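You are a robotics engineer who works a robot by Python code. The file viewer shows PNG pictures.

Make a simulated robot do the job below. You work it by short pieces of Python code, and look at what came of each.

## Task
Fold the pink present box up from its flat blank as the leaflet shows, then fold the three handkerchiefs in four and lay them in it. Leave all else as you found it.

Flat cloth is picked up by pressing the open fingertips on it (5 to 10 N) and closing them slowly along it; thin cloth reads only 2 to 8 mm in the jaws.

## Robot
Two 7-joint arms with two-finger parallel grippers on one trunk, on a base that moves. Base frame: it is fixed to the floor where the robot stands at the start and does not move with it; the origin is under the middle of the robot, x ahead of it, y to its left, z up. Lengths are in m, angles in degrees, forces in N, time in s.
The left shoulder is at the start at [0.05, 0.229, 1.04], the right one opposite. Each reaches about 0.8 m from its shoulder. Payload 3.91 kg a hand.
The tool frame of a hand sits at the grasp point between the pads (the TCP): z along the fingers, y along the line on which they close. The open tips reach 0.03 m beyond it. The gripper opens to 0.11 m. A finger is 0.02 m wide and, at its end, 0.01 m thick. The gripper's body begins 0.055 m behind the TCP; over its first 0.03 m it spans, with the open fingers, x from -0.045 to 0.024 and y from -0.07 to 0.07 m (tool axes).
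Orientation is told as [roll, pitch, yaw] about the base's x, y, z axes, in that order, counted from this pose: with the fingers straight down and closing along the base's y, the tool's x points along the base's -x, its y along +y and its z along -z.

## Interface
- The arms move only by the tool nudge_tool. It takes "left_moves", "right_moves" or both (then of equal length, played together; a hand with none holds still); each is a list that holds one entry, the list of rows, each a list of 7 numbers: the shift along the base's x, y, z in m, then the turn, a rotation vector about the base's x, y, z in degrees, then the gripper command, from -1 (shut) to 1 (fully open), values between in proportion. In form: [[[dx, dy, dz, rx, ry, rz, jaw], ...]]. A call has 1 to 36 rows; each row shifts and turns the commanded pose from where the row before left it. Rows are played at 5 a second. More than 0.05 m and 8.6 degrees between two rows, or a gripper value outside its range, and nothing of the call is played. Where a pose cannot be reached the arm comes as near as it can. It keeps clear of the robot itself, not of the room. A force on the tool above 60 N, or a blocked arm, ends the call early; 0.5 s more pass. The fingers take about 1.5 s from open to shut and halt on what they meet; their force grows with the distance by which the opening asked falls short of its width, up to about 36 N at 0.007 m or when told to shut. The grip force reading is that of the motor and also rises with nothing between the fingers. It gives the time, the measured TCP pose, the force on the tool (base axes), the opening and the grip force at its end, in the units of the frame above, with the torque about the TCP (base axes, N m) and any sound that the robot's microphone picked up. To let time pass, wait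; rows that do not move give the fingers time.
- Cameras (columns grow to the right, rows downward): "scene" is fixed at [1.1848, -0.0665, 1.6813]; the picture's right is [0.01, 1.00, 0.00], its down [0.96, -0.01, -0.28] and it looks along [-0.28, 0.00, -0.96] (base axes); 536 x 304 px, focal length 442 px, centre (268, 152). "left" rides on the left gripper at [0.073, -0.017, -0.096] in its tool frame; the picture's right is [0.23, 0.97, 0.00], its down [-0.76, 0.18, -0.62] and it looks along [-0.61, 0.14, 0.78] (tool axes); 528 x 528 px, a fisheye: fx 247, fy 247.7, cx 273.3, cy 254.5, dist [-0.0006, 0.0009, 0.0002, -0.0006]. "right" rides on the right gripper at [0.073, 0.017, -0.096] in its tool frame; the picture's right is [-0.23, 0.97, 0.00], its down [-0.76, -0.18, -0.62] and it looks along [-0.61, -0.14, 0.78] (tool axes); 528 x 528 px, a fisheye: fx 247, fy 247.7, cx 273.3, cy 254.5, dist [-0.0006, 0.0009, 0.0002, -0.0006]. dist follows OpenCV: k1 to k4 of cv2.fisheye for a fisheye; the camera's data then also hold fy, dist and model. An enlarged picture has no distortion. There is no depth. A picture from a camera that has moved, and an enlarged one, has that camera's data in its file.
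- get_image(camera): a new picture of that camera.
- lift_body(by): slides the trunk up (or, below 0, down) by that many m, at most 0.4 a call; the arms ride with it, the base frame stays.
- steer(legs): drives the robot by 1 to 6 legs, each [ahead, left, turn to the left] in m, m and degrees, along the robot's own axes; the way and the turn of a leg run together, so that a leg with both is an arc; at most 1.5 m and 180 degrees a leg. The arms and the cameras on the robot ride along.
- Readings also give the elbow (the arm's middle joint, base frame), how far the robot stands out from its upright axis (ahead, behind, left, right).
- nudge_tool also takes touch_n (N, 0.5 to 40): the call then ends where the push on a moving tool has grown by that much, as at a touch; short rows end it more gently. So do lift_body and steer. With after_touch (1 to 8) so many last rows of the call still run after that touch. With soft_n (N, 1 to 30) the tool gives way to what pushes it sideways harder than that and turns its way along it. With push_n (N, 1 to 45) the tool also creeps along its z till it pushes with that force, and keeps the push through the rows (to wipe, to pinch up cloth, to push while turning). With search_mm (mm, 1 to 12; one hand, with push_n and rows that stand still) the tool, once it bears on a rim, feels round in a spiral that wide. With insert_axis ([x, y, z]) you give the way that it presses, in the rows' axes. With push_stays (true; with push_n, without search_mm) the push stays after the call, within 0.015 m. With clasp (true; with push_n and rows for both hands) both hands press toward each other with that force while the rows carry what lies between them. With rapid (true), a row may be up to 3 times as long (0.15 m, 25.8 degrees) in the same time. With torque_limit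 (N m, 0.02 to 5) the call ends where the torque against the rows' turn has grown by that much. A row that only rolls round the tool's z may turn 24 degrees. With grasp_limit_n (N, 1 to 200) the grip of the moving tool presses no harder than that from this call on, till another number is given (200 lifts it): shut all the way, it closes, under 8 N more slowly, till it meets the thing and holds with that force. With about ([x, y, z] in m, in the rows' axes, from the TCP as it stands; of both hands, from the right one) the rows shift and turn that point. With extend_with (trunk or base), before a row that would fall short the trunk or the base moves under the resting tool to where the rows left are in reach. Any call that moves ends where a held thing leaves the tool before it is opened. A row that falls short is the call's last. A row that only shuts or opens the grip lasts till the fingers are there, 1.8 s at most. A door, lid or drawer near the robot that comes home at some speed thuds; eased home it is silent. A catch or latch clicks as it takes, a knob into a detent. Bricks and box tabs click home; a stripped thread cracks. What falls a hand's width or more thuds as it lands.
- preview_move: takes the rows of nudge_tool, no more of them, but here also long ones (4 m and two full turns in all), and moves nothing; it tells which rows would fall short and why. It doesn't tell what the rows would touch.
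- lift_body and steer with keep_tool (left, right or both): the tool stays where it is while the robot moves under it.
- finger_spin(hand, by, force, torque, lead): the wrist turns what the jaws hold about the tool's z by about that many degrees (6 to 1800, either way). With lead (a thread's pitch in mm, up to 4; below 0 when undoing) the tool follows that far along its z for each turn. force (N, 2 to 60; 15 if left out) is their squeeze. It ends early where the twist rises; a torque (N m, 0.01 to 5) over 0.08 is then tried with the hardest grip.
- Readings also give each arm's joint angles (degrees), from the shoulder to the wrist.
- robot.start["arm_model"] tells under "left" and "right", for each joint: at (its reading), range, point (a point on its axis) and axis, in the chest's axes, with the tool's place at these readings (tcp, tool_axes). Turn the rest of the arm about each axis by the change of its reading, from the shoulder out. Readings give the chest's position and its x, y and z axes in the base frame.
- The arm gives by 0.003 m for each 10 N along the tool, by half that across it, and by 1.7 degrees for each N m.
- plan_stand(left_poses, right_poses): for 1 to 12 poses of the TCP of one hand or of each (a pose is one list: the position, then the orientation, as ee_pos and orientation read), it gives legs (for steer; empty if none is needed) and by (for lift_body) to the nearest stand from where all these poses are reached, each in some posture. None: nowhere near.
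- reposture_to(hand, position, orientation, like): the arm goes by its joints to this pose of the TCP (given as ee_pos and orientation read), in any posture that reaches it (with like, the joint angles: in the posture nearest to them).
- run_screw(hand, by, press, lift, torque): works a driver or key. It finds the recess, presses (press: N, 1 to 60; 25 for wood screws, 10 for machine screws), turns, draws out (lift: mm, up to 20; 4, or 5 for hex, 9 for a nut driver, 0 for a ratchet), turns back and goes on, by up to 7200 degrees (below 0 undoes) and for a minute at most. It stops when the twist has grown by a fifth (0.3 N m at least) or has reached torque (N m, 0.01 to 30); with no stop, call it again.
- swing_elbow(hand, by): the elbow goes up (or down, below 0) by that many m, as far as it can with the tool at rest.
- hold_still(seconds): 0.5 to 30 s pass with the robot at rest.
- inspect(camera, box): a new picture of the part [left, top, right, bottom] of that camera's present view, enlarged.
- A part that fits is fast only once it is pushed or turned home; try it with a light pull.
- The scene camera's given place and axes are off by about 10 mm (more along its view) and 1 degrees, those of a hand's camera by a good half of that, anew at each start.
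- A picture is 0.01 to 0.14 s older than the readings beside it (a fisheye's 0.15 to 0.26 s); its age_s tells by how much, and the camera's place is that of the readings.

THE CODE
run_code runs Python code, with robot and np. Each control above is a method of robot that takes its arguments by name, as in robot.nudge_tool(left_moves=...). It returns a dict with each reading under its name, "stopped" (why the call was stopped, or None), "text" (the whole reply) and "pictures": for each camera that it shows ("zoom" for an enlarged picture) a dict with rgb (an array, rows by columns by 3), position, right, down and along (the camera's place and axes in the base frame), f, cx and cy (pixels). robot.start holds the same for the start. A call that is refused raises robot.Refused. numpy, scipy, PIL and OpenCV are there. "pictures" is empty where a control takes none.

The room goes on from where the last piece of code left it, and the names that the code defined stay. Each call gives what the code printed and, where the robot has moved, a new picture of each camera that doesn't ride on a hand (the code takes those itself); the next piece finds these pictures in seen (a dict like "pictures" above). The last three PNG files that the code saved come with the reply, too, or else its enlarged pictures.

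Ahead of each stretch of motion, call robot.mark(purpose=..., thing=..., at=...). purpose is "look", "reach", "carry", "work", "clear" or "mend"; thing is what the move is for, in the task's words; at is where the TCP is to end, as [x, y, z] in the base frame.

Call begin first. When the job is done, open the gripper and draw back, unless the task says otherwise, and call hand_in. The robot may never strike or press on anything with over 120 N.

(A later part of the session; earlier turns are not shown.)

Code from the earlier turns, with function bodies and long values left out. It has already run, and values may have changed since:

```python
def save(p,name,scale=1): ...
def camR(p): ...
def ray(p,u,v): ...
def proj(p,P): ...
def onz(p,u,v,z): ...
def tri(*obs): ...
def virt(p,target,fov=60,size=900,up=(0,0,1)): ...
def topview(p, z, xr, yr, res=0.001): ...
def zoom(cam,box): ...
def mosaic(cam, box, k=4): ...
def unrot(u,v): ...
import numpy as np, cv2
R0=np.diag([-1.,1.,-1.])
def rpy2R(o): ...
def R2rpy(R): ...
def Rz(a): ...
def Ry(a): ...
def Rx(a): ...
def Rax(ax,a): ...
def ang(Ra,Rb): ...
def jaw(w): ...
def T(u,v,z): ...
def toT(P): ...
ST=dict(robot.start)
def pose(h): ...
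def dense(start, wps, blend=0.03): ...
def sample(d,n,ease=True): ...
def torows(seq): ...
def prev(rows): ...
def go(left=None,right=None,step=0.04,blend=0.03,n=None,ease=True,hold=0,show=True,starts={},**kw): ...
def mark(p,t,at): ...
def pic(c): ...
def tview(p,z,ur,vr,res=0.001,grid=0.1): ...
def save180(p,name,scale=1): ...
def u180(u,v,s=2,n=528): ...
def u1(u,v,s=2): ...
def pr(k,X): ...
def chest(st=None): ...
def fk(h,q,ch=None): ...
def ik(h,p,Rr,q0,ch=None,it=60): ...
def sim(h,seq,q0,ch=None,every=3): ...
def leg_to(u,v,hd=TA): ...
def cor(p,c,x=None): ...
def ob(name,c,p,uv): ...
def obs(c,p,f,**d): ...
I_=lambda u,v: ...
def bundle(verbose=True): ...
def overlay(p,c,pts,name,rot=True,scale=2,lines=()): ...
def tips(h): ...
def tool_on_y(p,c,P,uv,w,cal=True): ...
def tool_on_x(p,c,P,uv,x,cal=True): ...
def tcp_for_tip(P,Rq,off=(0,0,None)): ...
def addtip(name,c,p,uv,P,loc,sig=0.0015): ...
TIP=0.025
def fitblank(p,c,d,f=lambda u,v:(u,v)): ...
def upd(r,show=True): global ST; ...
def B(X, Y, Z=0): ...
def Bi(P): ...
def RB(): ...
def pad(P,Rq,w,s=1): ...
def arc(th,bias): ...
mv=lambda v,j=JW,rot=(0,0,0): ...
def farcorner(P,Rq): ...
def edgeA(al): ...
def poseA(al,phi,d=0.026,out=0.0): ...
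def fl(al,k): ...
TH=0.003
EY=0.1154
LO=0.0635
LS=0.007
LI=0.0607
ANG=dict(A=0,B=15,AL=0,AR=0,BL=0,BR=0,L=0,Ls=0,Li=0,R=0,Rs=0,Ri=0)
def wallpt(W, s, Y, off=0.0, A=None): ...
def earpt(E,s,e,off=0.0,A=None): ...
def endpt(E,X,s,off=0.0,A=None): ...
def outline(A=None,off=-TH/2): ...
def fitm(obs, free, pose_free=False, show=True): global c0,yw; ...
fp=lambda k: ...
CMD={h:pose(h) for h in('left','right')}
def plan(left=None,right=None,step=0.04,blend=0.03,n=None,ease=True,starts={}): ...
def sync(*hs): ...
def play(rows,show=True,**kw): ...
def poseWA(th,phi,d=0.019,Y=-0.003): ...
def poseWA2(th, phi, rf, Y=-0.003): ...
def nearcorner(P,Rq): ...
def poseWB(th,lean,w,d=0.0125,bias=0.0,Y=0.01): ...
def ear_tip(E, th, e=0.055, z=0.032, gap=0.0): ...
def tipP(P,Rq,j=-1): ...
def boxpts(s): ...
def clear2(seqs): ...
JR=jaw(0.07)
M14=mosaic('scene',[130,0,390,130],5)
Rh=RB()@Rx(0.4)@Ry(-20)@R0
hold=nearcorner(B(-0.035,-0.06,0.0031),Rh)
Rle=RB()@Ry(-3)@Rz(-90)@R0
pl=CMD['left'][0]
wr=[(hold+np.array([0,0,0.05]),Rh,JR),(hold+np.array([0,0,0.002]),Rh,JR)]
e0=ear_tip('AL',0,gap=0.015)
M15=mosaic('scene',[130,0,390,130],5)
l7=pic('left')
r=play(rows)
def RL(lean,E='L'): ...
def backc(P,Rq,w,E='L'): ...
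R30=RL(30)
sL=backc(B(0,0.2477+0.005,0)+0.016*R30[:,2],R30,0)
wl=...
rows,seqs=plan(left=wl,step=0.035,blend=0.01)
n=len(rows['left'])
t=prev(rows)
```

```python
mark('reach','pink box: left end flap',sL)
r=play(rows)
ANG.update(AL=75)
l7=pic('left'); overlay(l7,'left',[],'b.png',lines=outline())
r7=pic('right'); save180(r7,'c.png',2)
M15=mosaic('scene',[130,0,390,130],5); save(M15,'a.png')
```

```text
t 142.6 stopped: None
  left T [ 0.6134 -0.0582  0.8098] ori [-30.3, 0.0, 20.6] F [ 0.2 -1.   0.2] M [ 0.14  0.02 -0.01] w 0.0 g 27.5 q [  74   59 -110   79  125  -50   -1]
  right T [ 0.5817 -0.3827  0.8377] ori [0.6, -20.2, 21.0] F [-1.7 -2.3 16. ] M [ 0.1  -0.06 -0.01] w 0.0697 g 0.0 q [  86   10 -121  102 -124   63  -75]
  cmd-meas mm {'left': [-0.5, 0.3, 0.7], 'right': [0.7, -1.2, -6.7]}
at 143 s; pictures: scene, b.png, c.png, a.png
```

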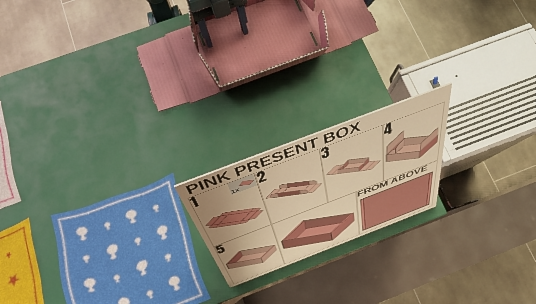

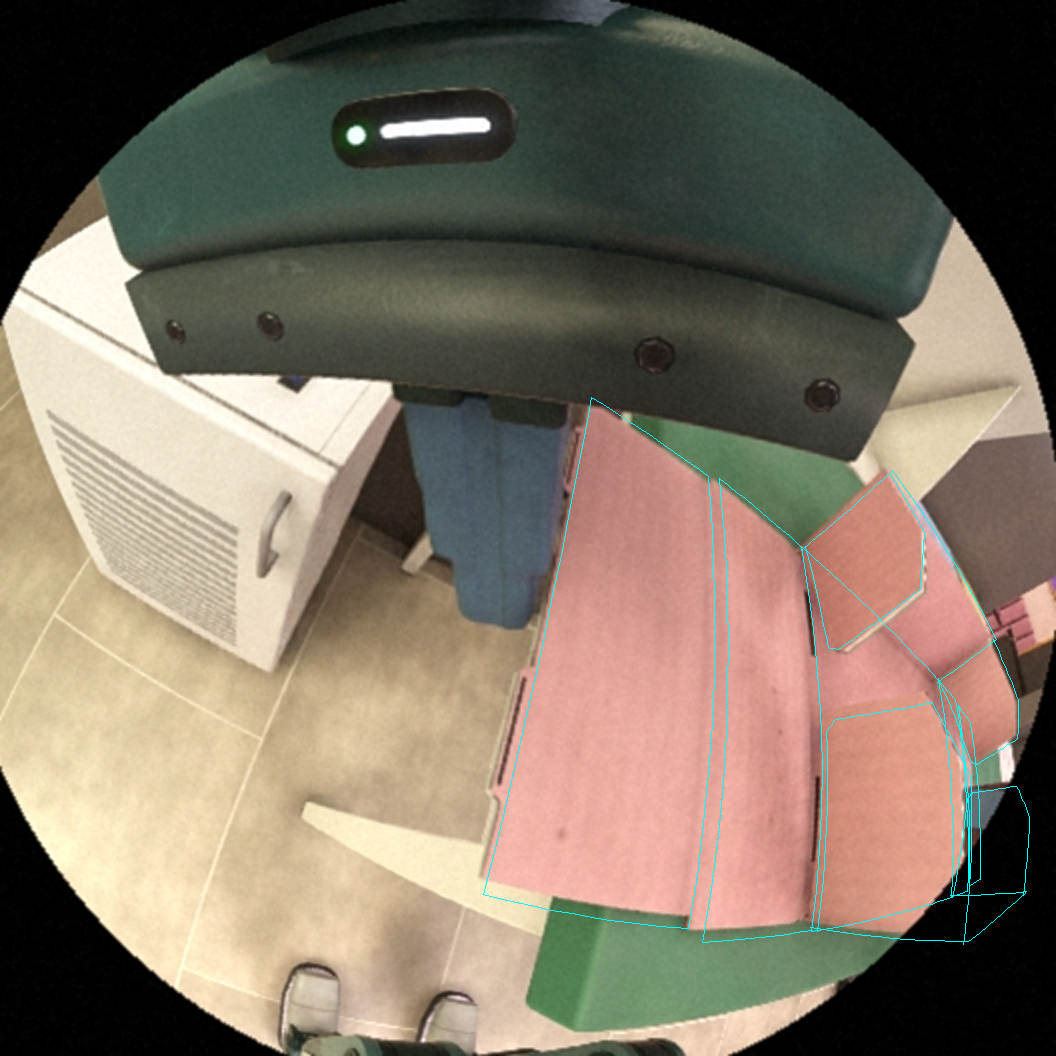

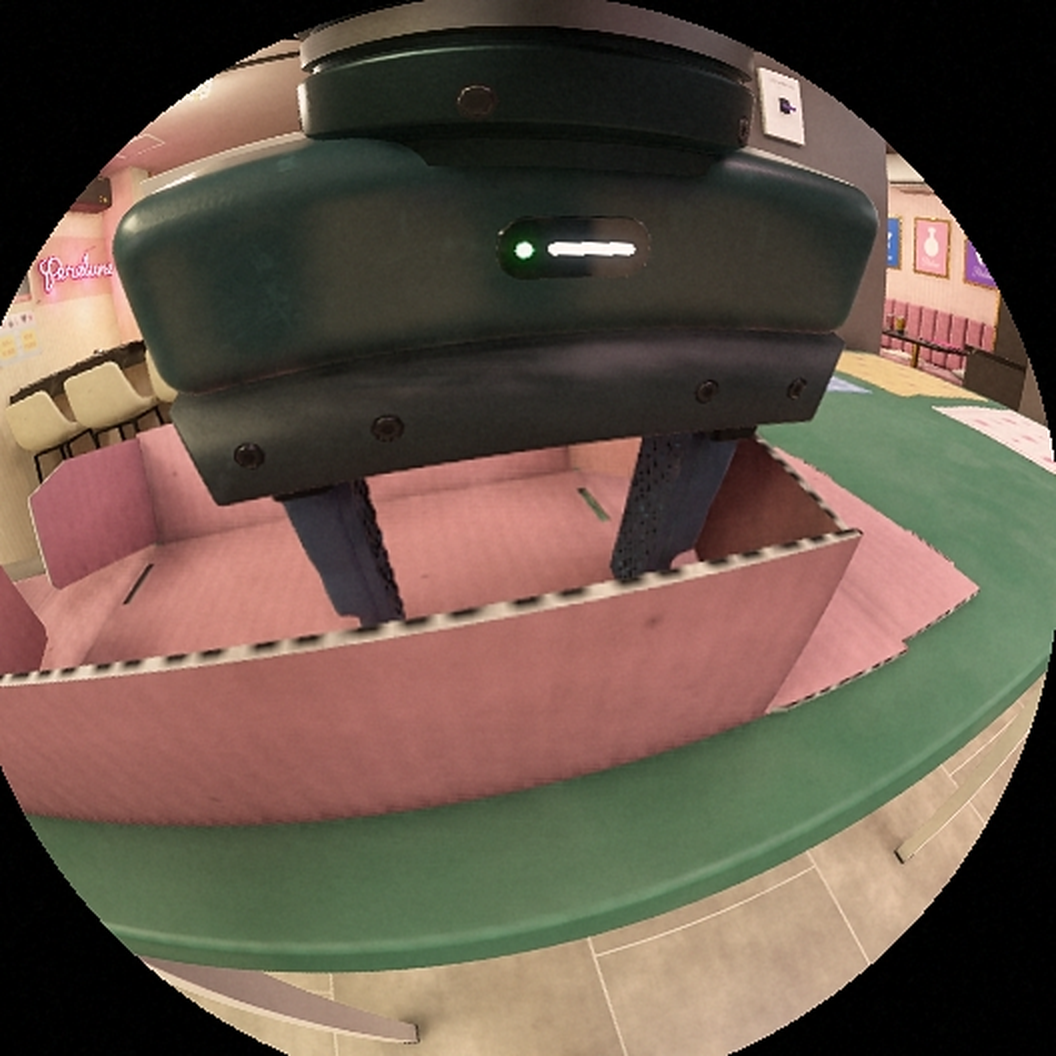

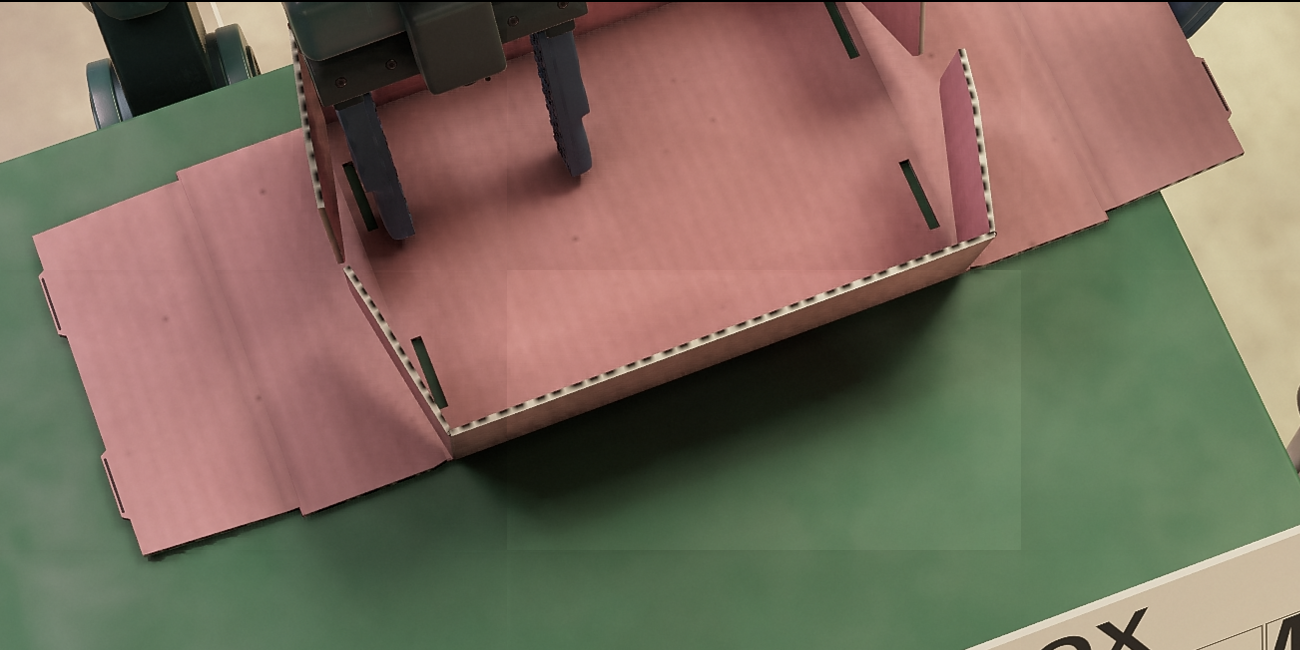

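```python
def poseE(g,b,lean,w=0.0,d=0.014,E='L',X=0.0,dY=0.0,dZ=0.0):
    Rq=RL(lean,E); A=dict(ANG); A[E]=g; A[E+'s']=b/2; A[E+'i']=b/2; sy=1 if E=='L' else -1
    tot=LO+LS+LI
    P=B(*endpt(E,X,tot,TH/2,A))+d*Rq[:,2] if g+b<=90-lean else B(*endpt(E,X,tot-d,TH/2,A))
    P=P+RB()@np.array([0,sy*dY,dZ])
    return (backc(P,Rq,w,E),Rq,jaw(w))
wl=[poseE(0.5,1,30,d=0.015)]+[poseE(g,b,ln) for g,b,ln in ((4,7,30),(10,13,30),(18,18,30),(28,23,30),(40,27,28),(52,30,25),(64,34,22),(73,38,19),(80,43,16))]
rows,seqs=plan(left=wl,step=0.014,blend=0.004); n=len(rows['left']); t=prev(rows); print(n,t,(clear2(seqs)*1000).min().round())
mark('work','pink box: left end wall up',wl[-1][0])
r=play(rows)
ANG.update(L=80,Ls=21.5,Li=21.5,AL=85,BL=85)
l7=pic('left'); overlay(l7,'left',[],'b.png',lines=outline())
r7=pic('right'); save180(r7,'c.png',2)
M15=mosaic('scene',[230,0,390,110],6); save(M15,'a.png')
```

```text
18 every row is in reach 91.0
t 146.7 stopped: None
  left T [ 0.6153 -0.205   0.9391] ori [-16.2, 0.1, 20.8] F [-0.   1.4  0.9] M [0.08 0.04 0.02] w 0.0 g 28.5 q [  98   47 -115  103  102  -57   50]
  right T [ 0.5817 -0.3827  0.8377] ori [0.6, -20.2, 21.0] F [-1.7 -2.3 15. ] M [ 0.14 -0.06  0.03] w 0.0697 g 0.0 q [  86   10 -121  102 -124   63  -75]
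  cmd-meas mm {'left': [-0.7, -0.4, 0.7], 'right': [0.7, -1.2, -6.7]}
at 147 s; pictures: scene, b.png, c.png, a.png
```

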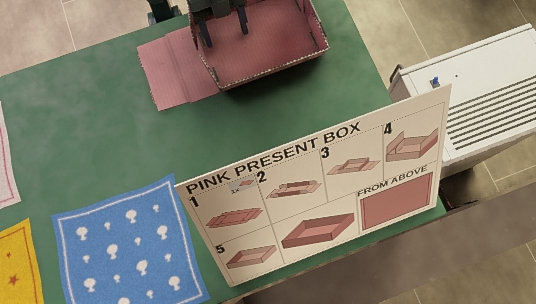

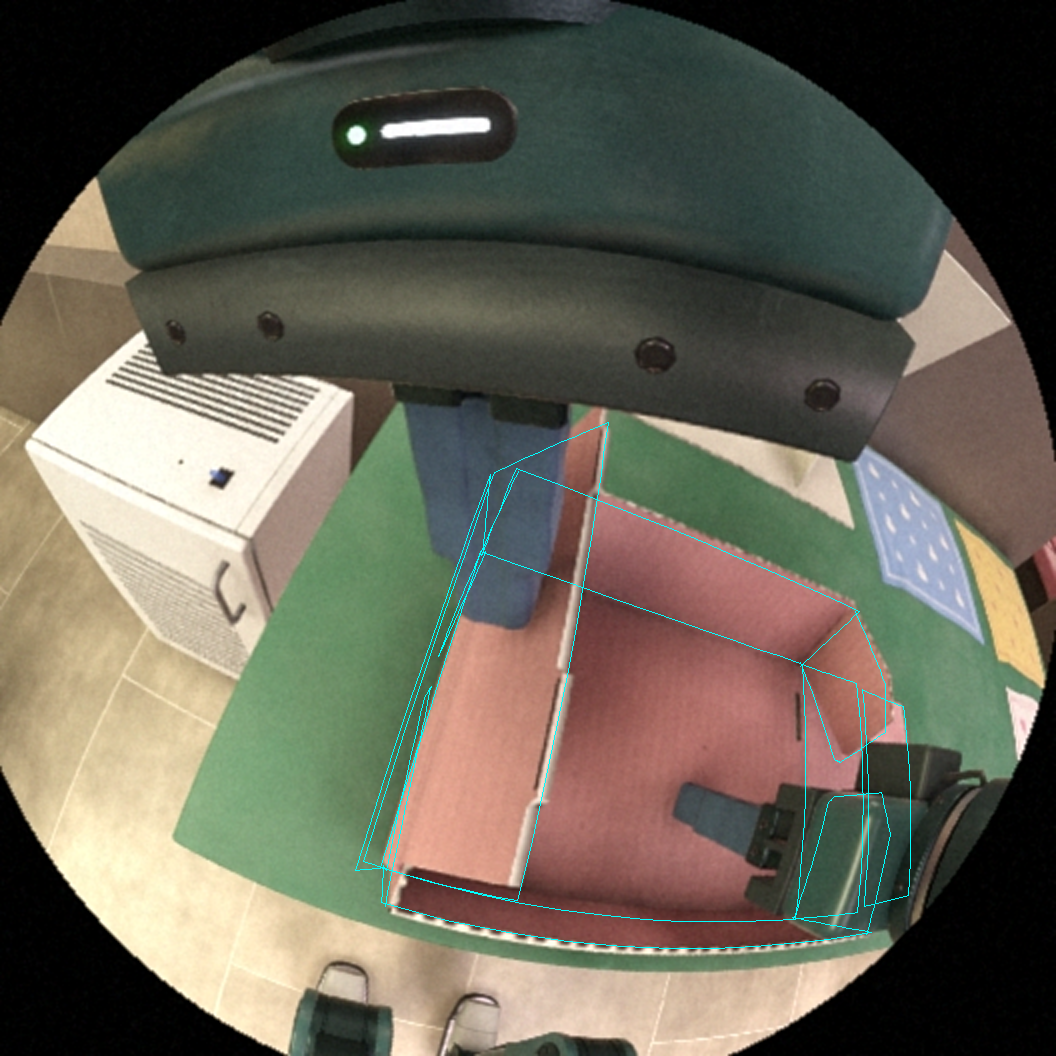

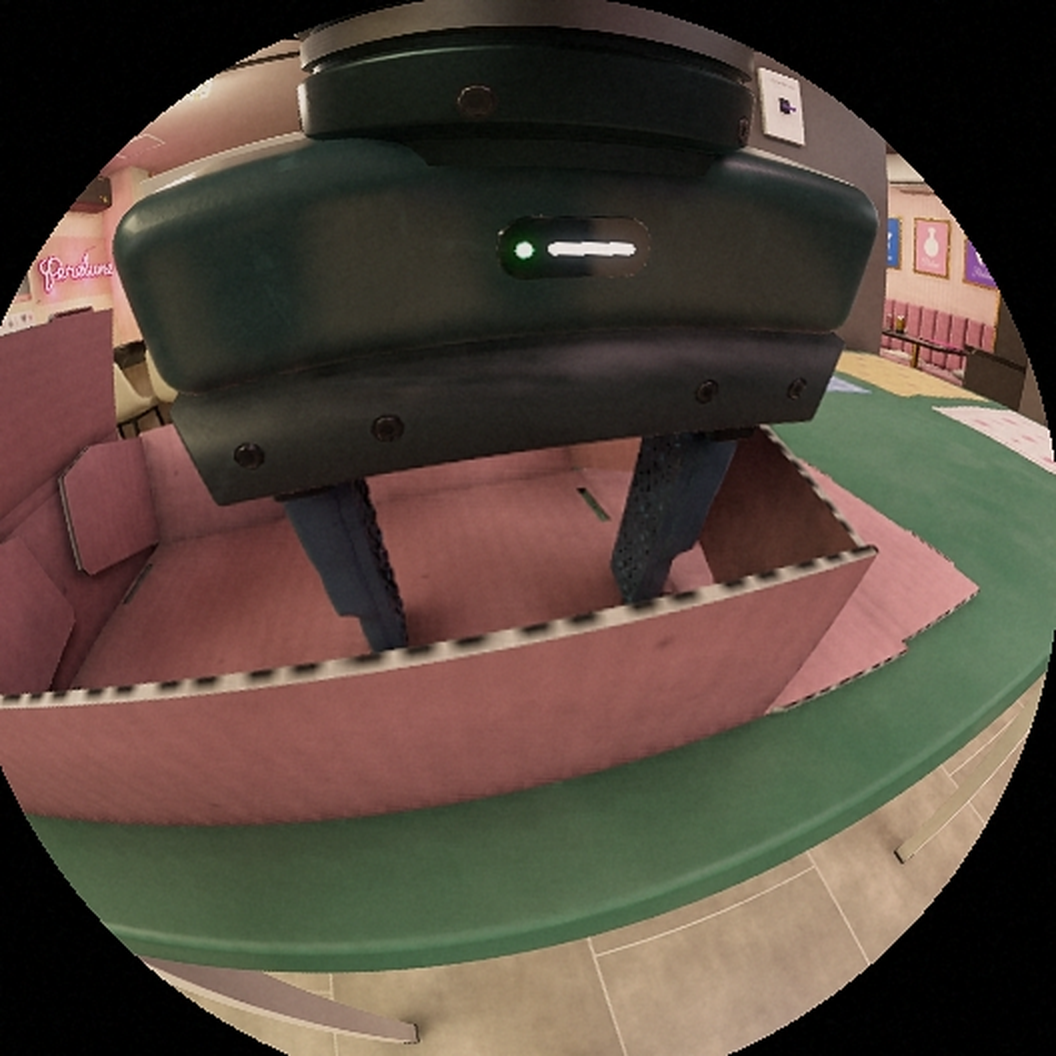

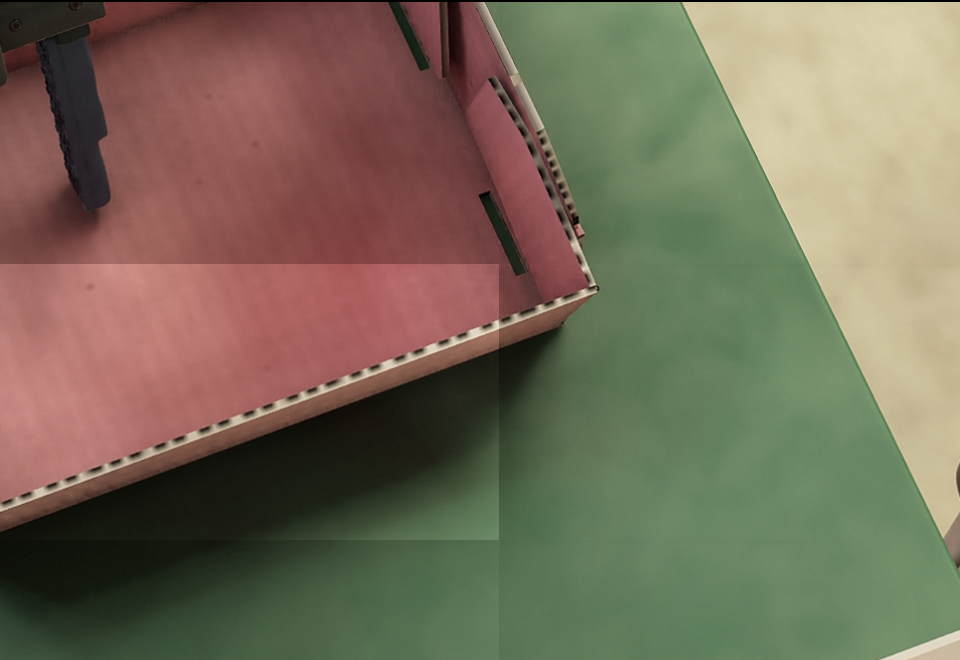

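```python
ZL9=zoom('left',[215,55,345,230]); save180(ZL9,'a.png',2)
ZR9=zoom('right',[425,180,520,385]); save180(ZR9,'b.png',2)
```

```text
at 147 s; pictures: a.png, b.png
```

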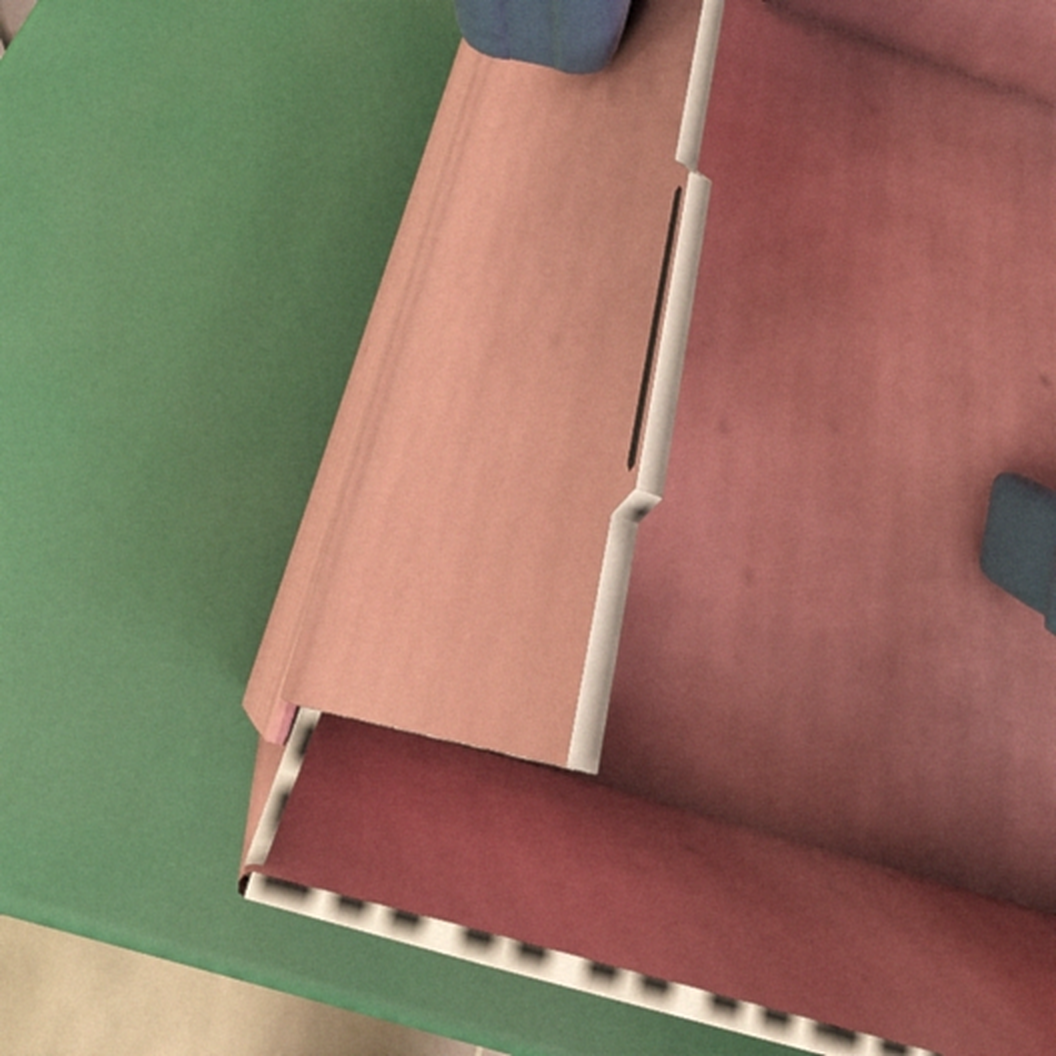

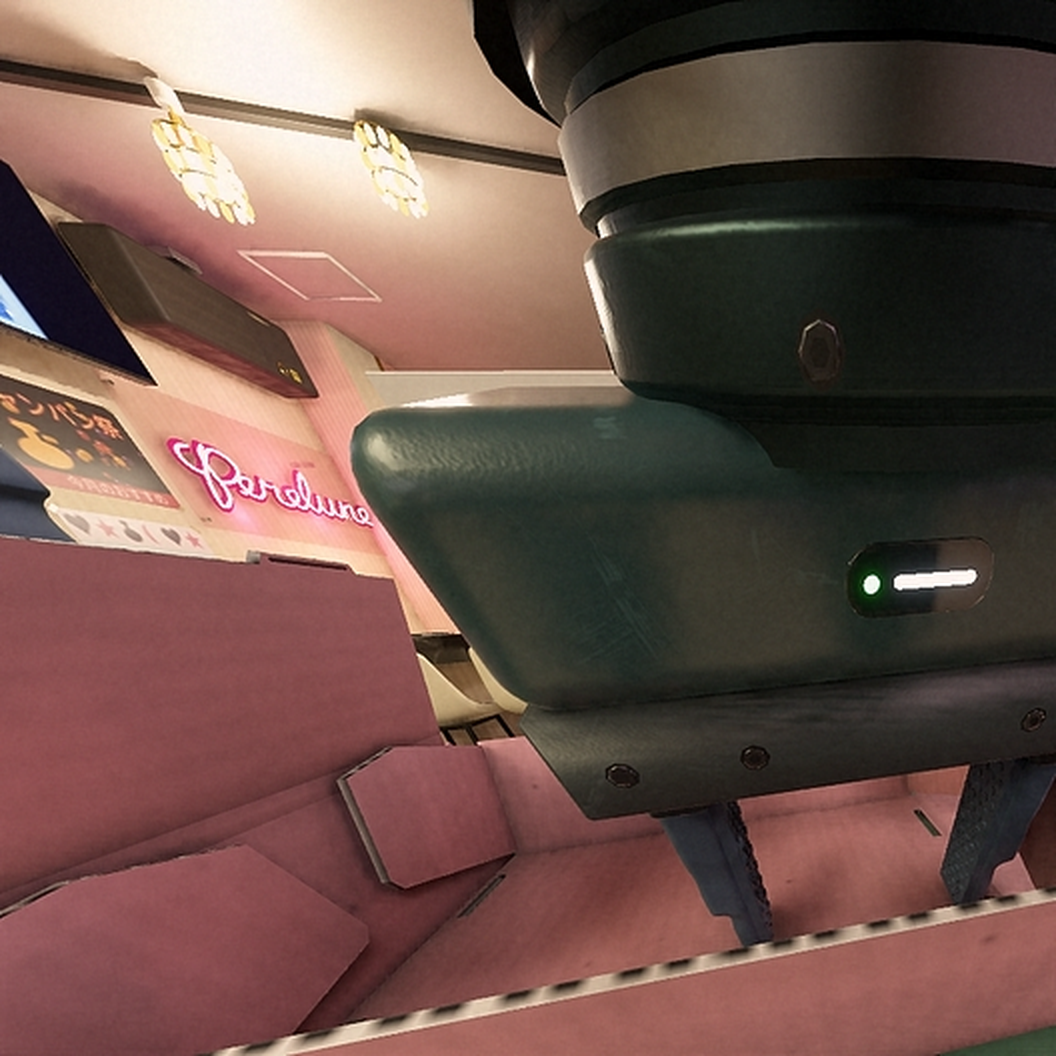

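```python
def tie(A,E): A=dict(A); A[E+'i']=A[E+'s']; return A
tot=LO+LS+LI
fitm([(ZL9,'left',lambda A:endpt('L',-0.0776,tot,TH/2,tie(A,'L')),u180(568,768)),(ZL9,'left',lambda A:endpt('L',-0.085,LO,TH/2,A),u180(268,742)),(ZL9,'left',lambda A:endpt('L',-0.081,LO+LS,TH/2,tie(A,'L')),u180(290,706)),
      (ZL9,'left',lambda A:wallpt('A',0.0605,EY,0,A),u180(249,885)),(ZR9,'right',lambda A:endpt('L',0.0776,tot,-TH/2,tie(A,'L')),u180(392,578))],['L','Ls','A'])
ANG['Li']=ANG['Ls']
def contactL(E='L',h='left'):
    p,Rq=pose(h); w=ST[h+'_width']; sg=-1 if E=='L' else 1
    P=Bi(p+Rq@np.array([0,sg*(w/2+0.0095),TIP])); D=endpt(E,0,LO+LS,TH/2); d=endpt(E,0,LO+LS+0.01,TH/2)-D; d/=np.linalg.norm(d)
    print('tip corner',(P*1000).round(1),'r',round((P-D)@d*1000,1),'off',round(np.linalg.norm(np.cross(P-D,d)[:1])*1000,1))
contactL()
```

```text
{'L': 92.4, 'Ls': 7.3, 'A': 81.7} [ 0.6159 -0.3233] 0.64 res [3.4 3.3 3.3 2.6 1.9]
tip corner [  0.7 102.2 110.2] r 40.0 off 0.4
at 147 s; pictures: none, as the robot has not moved
```

```python
wl=[poseE(90,b,ln,w=w_,d=LI-r_) for b,ln,w_,r_ in ((32,14,0.008,0.041),(45,11,0.022,0.042),(58,8,0.036,0.043),(70,5,0.048,0.044),(80,2,0.056,0.045),(90,0,0.056,0.046))]
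rows,seqs=plan(left=wl,step=0.008,blend=0.003); n=len(rows['left']); t=prev(rows); print(n,t,(clear2(seqs)*1000).min().round())
s=seqs['left'][-1]; print('outer pad',Bi(s[0]+s[1]@np.array([0,0.028,TIP]))*1000,'inner pad',Bi(s[0]+s[1]@np.array([0,-0.028,TIP]))*1000)
mark('work','pink box: roll the left inner wall over',wl[-1][0])
r=play(rows)
ANG.update(L=90,Ls=45,Li=45,AL=90,BL=90)
l7=pic('left'); overlay(l7,'left',[],'b.png',lines=outline())
ZR9=zoom('right',[425,170,520,330]); save180(ZR9,'c.png',2)
M15=mosaic('scene',[230,0,390,110],6); save(M15,'a.png')
```

```text
14 every row is in reach 33.0
outer pad [ -0.     131.0503  71.4497] inner pad [-0.     75.0503 71.4497]
t 149.8 stopped: None
  left T [ 0.6152 -0.222   0.9065] ori [-1.1, -0.3, 20.8] F [-1.  -2.   6.5] M [-0.28 -0.01  0.01] w 0.0545 g 1.7 q [  98   34 -120  100   93  -63   64]
  right T [ 0.5817 -0.3827  0.8377] ori [0.6, -20.2, 21.0] F [-1.2 -1.4 14.9] M [ 0.1  -0.05  0.01] w 0.0697 g 0.0 q [  86   10 -121  101 -124   63  -75]
  cmd-meas mm {'left': [-0.5, 1.7, -2.6], 'right': [0.7, -1.2, -6.7]}
at 150 s; pictures: scene, b.png, c.png, a.png
```

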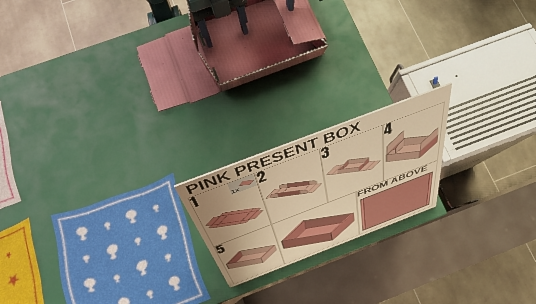

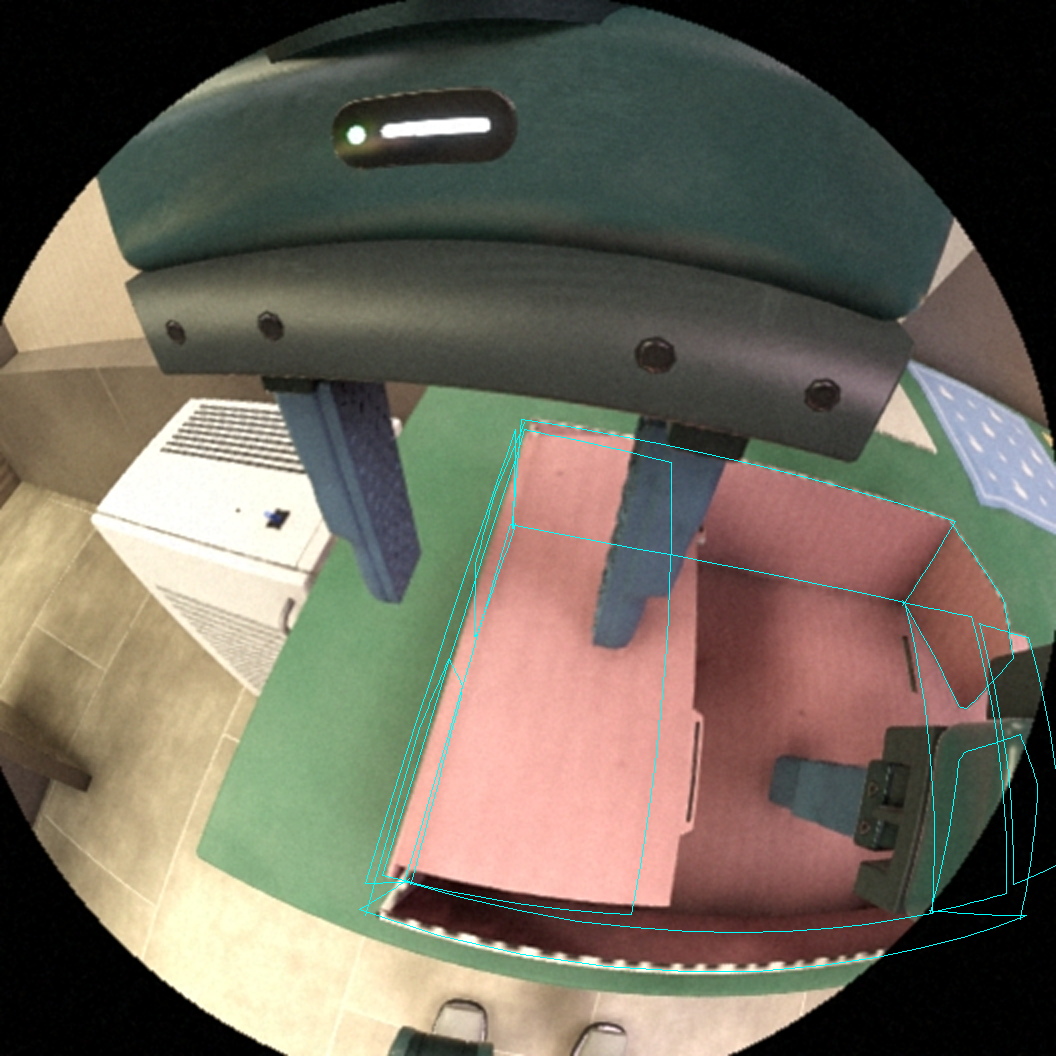

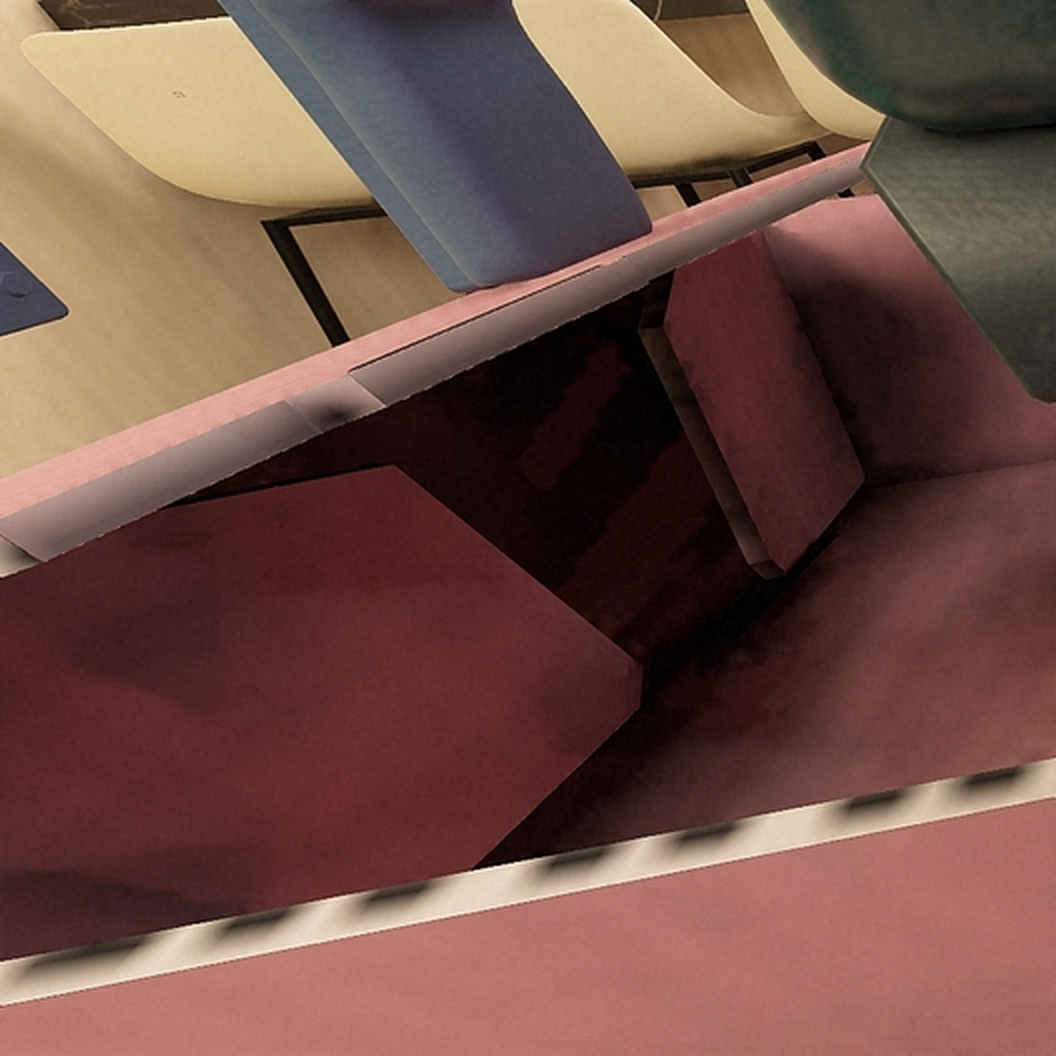

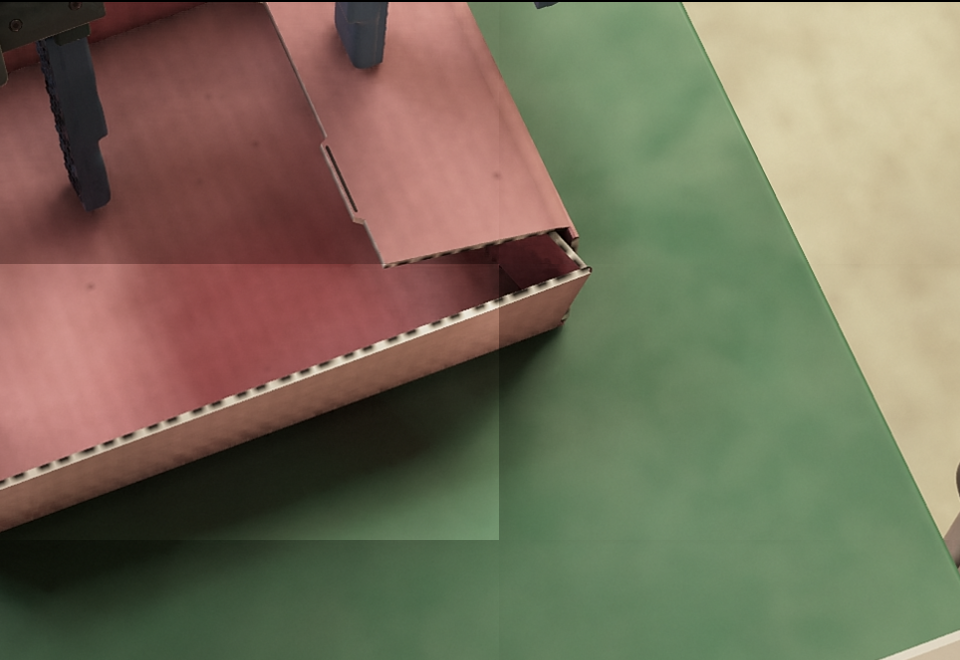

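```python
ANG.update(B=86,BL=103,AL=103,L=93,Ls=55,Li=35)
ob_=[(M15,'scene',lambda A:endpt('L',0.0776,tot,TH/2,A),(384,263)),(M15,'scene',lambda A:endpt('L',0.081,LO+LS,TH/2,A),(563,226)),(M15,'scene',lambda A:endpt('L',0.085,LO,TH/2,A),(578,236)),
 (M15,'scene',lambda A:wallpt('B',0.0605,EY,0,A),(588,270)),
 (ZR9,'right',lambda A:earpt('BL',0.0428,0.0786,-TH/2,A),u180(665,327)),(ZR9,'right',lambda A:earpt('BL',0.0055,0.0786,-TH/2,A),u180(778,562)),
 (ZR9,'right',lambda A:earpt('AL',0.0428,0.0786,-TH/2,A),u180(392,465)),(ZR9,'right',lambda A:earpt('AL',0.0055,0.0786,-TH/2,A),u180(637,661)),
 (l7,'left',lambda A:wallpt('A',0.0605,EY,0,A),u180(381,913))]
fitm(ob_,['L','Ls','Li','B','BL','A','AL'])
contactL()
print(Bi(onz(cor(M15,'scene'),368,68,pose('left')[0][2]-TIP))*1000, Bi(pose('left')[0]+pose('left')[1]@np.array([-0.01,-0.0272-0.005,TIP]))*1000)
```

```text
{'L': 92.4, 'Ls': 44.7, 'Li': 35.1, 'B': 78.6, 'BL': 110.9, 'A': 81.3, 'AL': 106.2} [ 0.6159 -0.3233] 0.64 res [0.4 1.4 0.2 1.9 1.4 0.5 2.6 3.9 4.9]
tip corner [ 0.5 64.1 74.7] r 45.7 off 3.5
[ 6.0243 72.1704 74.    ] [10.4809 68.6311 74.6755]
at 150 s; pictures: none, as the robot has not moved
```

```python
def poseE2(b,r_,Yo,E='L',g=90):
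    Rq=RL(0,E); A=dict(ANG); A[E]=g; A[E+'s']=b/2; A[E+'i']=b/2; sy=1 if E=='L' else -1
    P=endpt(E,0,LO+LS+r_,TH/2,A); w=max(Yo-abs(P[1]),0)
    return (B(0,sy*(Yo-w/2),P[2]+TIP),Rq,jaw(w))
wl=[poseE2(b,r_,Yo) for b,r_,Yo in ((98,0.037,0.127),(106,0.0375,0.123),(114,0.038,0.121),(122,0.039,0.1205),(130,0.04,0.1205))]
for x in wl: print(Bi(x[0])*1000,(x[2]+1)*55)
rows,seqs=plan(left=wl,step=0.005,blend=0.002); n=len(rows['left']); t=prev(rows); print(n,t,(clear2(seqs)*1000).min().round())
mark('work','pink box: roll the left inner wall over',wl[-1][0])
r=play(rows)
l7=pic('left'); save180(l7,'b.png',2)
ZR9=zoom('right',[425,170,520,330]); save180(ZR9,'c.png',2)
M15=mosaic('scene',[230,0,390,110],6); save(M15,'a.png')
```

```text
[  0.     100.6842  90.9284] 52.63164525643762
[-0.     98.7244 85.3182] 48.5512182017435
[-0.     98.1522 79.7268] 45.69552633065049
[-0.     98.5045 73.9989] 43.99109259642621
[ 0.     99.5249 68.3959] 41.95011364854548
8 every row is in reach 23.0
t 151.7 stopped: None
  left T [ 0.6151 -0.2257  0.8932] ori [-1.7, -0.6, 20.6] F [-6.1  7.5 39. ] M [-0.64  0.26 -0.12] w 0.0432 g 0.1 q [  96   33 -121   99   92  -61   64]
  right T [ 0.5815 -0.3826  0.8377] ori [0.6, -20.6, 21.0] F [ 1.2 -1.5 12.9] M [ 0.12 -0.16  0.02] w 0.0697 g 0.1 q [  86   10 -121  101 -124   62  -74]
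  cmd-meas mm {'left': [-0.3, 1.9, -17.3], 'right': [0.9, -1.3, -6.7]}
at 152 s; pictures: scene, b.png, c.png, a.png
```

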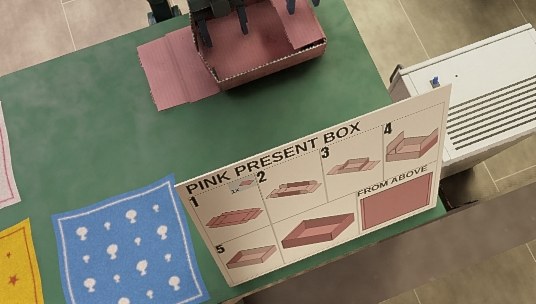

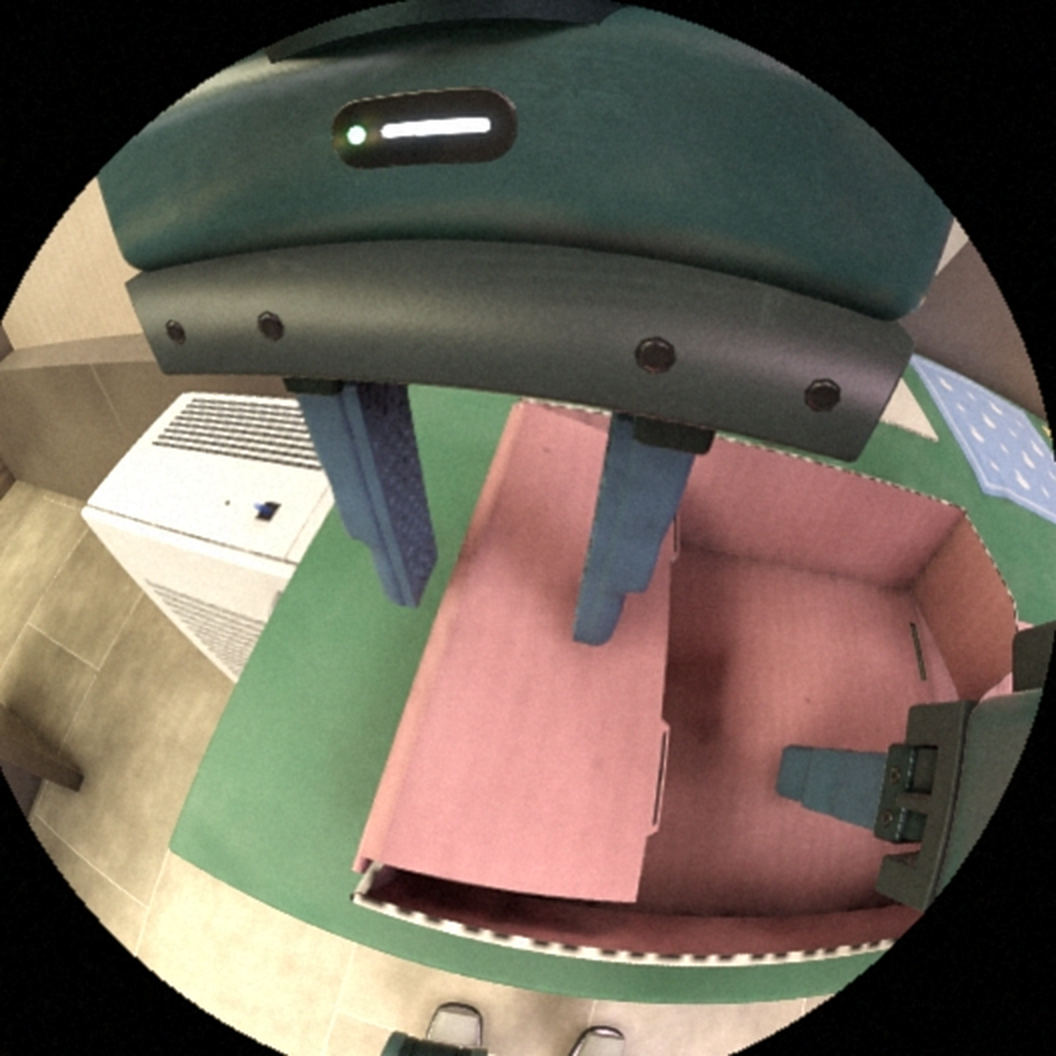

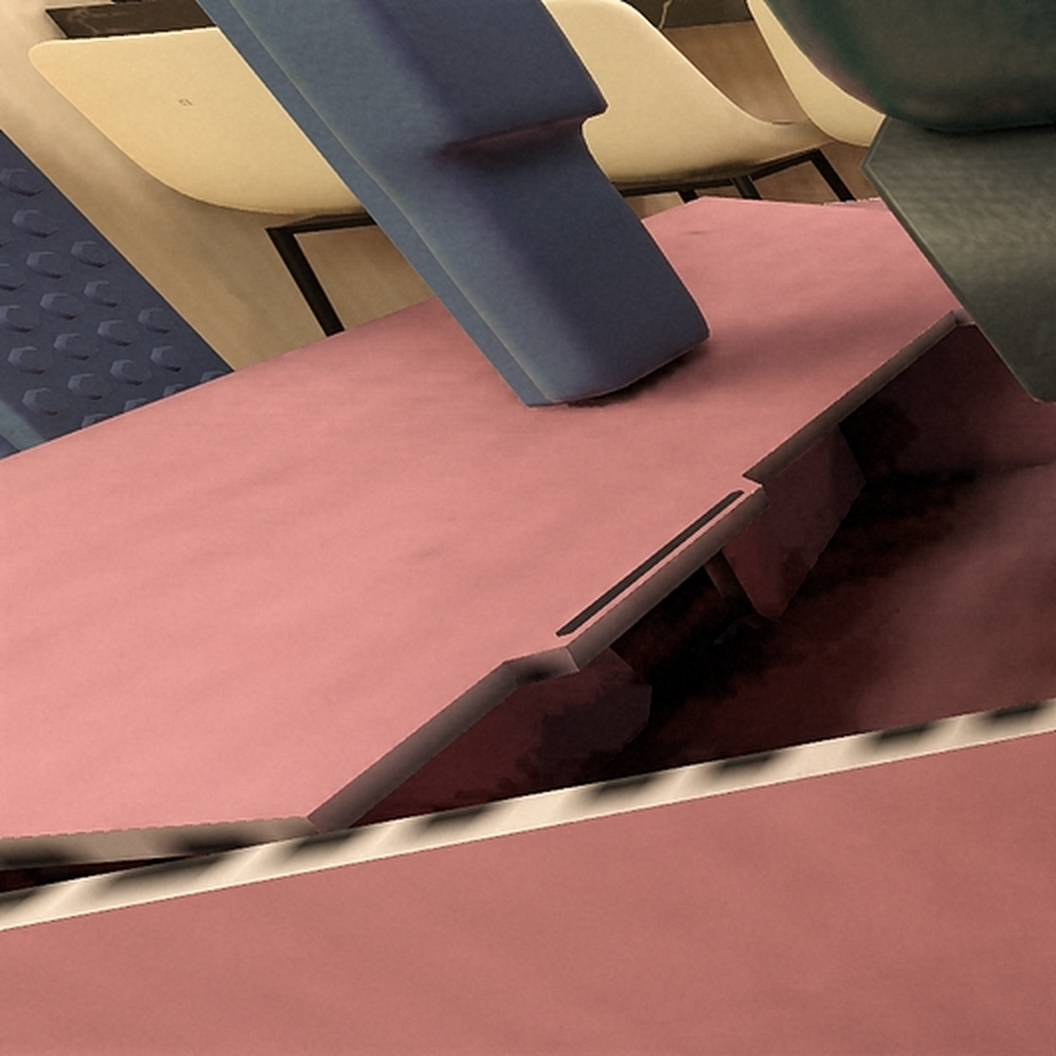

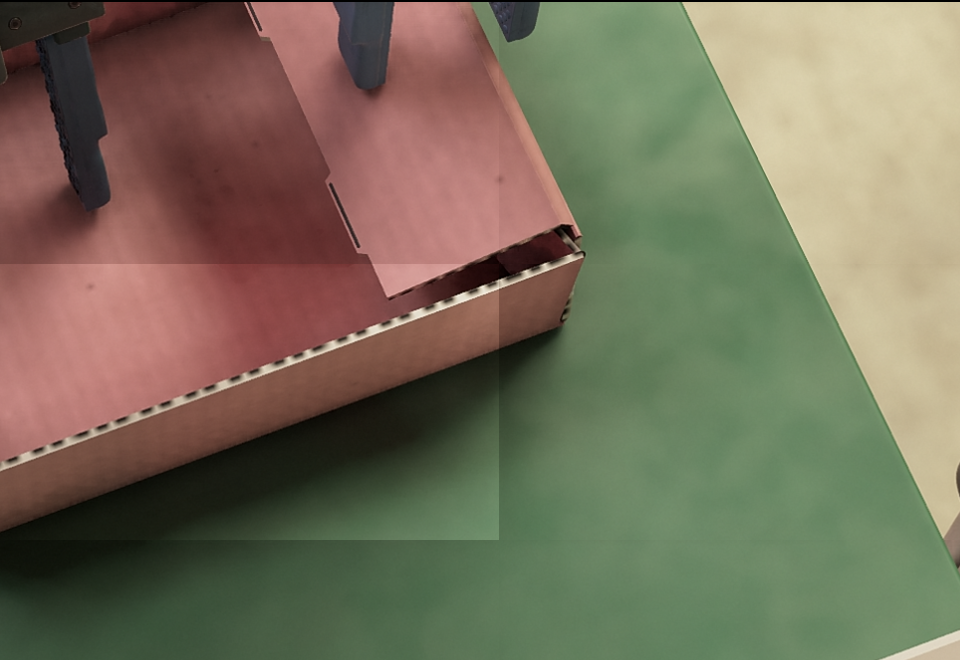

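```python
mark('mend','pink box: left inner wall caught on the ears',B(0,0.11,0.09))
R0L=RL(0)
wl=[(B(0,0.0995,0.066+TIP-0.003),R0L,jaw(0.044)),(B(0,0.104,0.068+TIP-0.003),R0L,jaw(0.046)),(B(0,0.111,0.069+TIP-0.003),R0L,jaw(0.048))]
r=go(left=wl,step=0.006,blend=0.002)
l7=pic('left'); save180(l7,'b.png',2)
ZR9=zoom('right',[425,170,520,330]); save180(ZR9,'c.png',2)
M15=mosaic('scene',[230,0,390,110],6); save(M15,'a.png')
```

```text
t 153.6 stopped: None
  left T [ 0.6151 -0.2145  0.8998] ori [-0.7, -0.1, 20.5] F [ 0.3 -1.7  3.1] M [-0.08 -0.01  0.01] w 0.0474 g 0.8 q [  98   35 -121  100   92  -62   63]
  right T [ 0.5817 -0.3826  0.8377] ori [0.6, -20.2, 21.0] F [-1.4 -2.  14.5] M [ 0.13 -0.03 -0.02] w 0.0697 g 0.0 q [  86   10 -121  101 -124   63  -75]
  cmd-meas mm {'left': [-0.4, 2.2, -1.3], 'right': [0.7, -1.3, -6.7]}
at 154 s; pictures: scene, b.png, c.png, a.png
```

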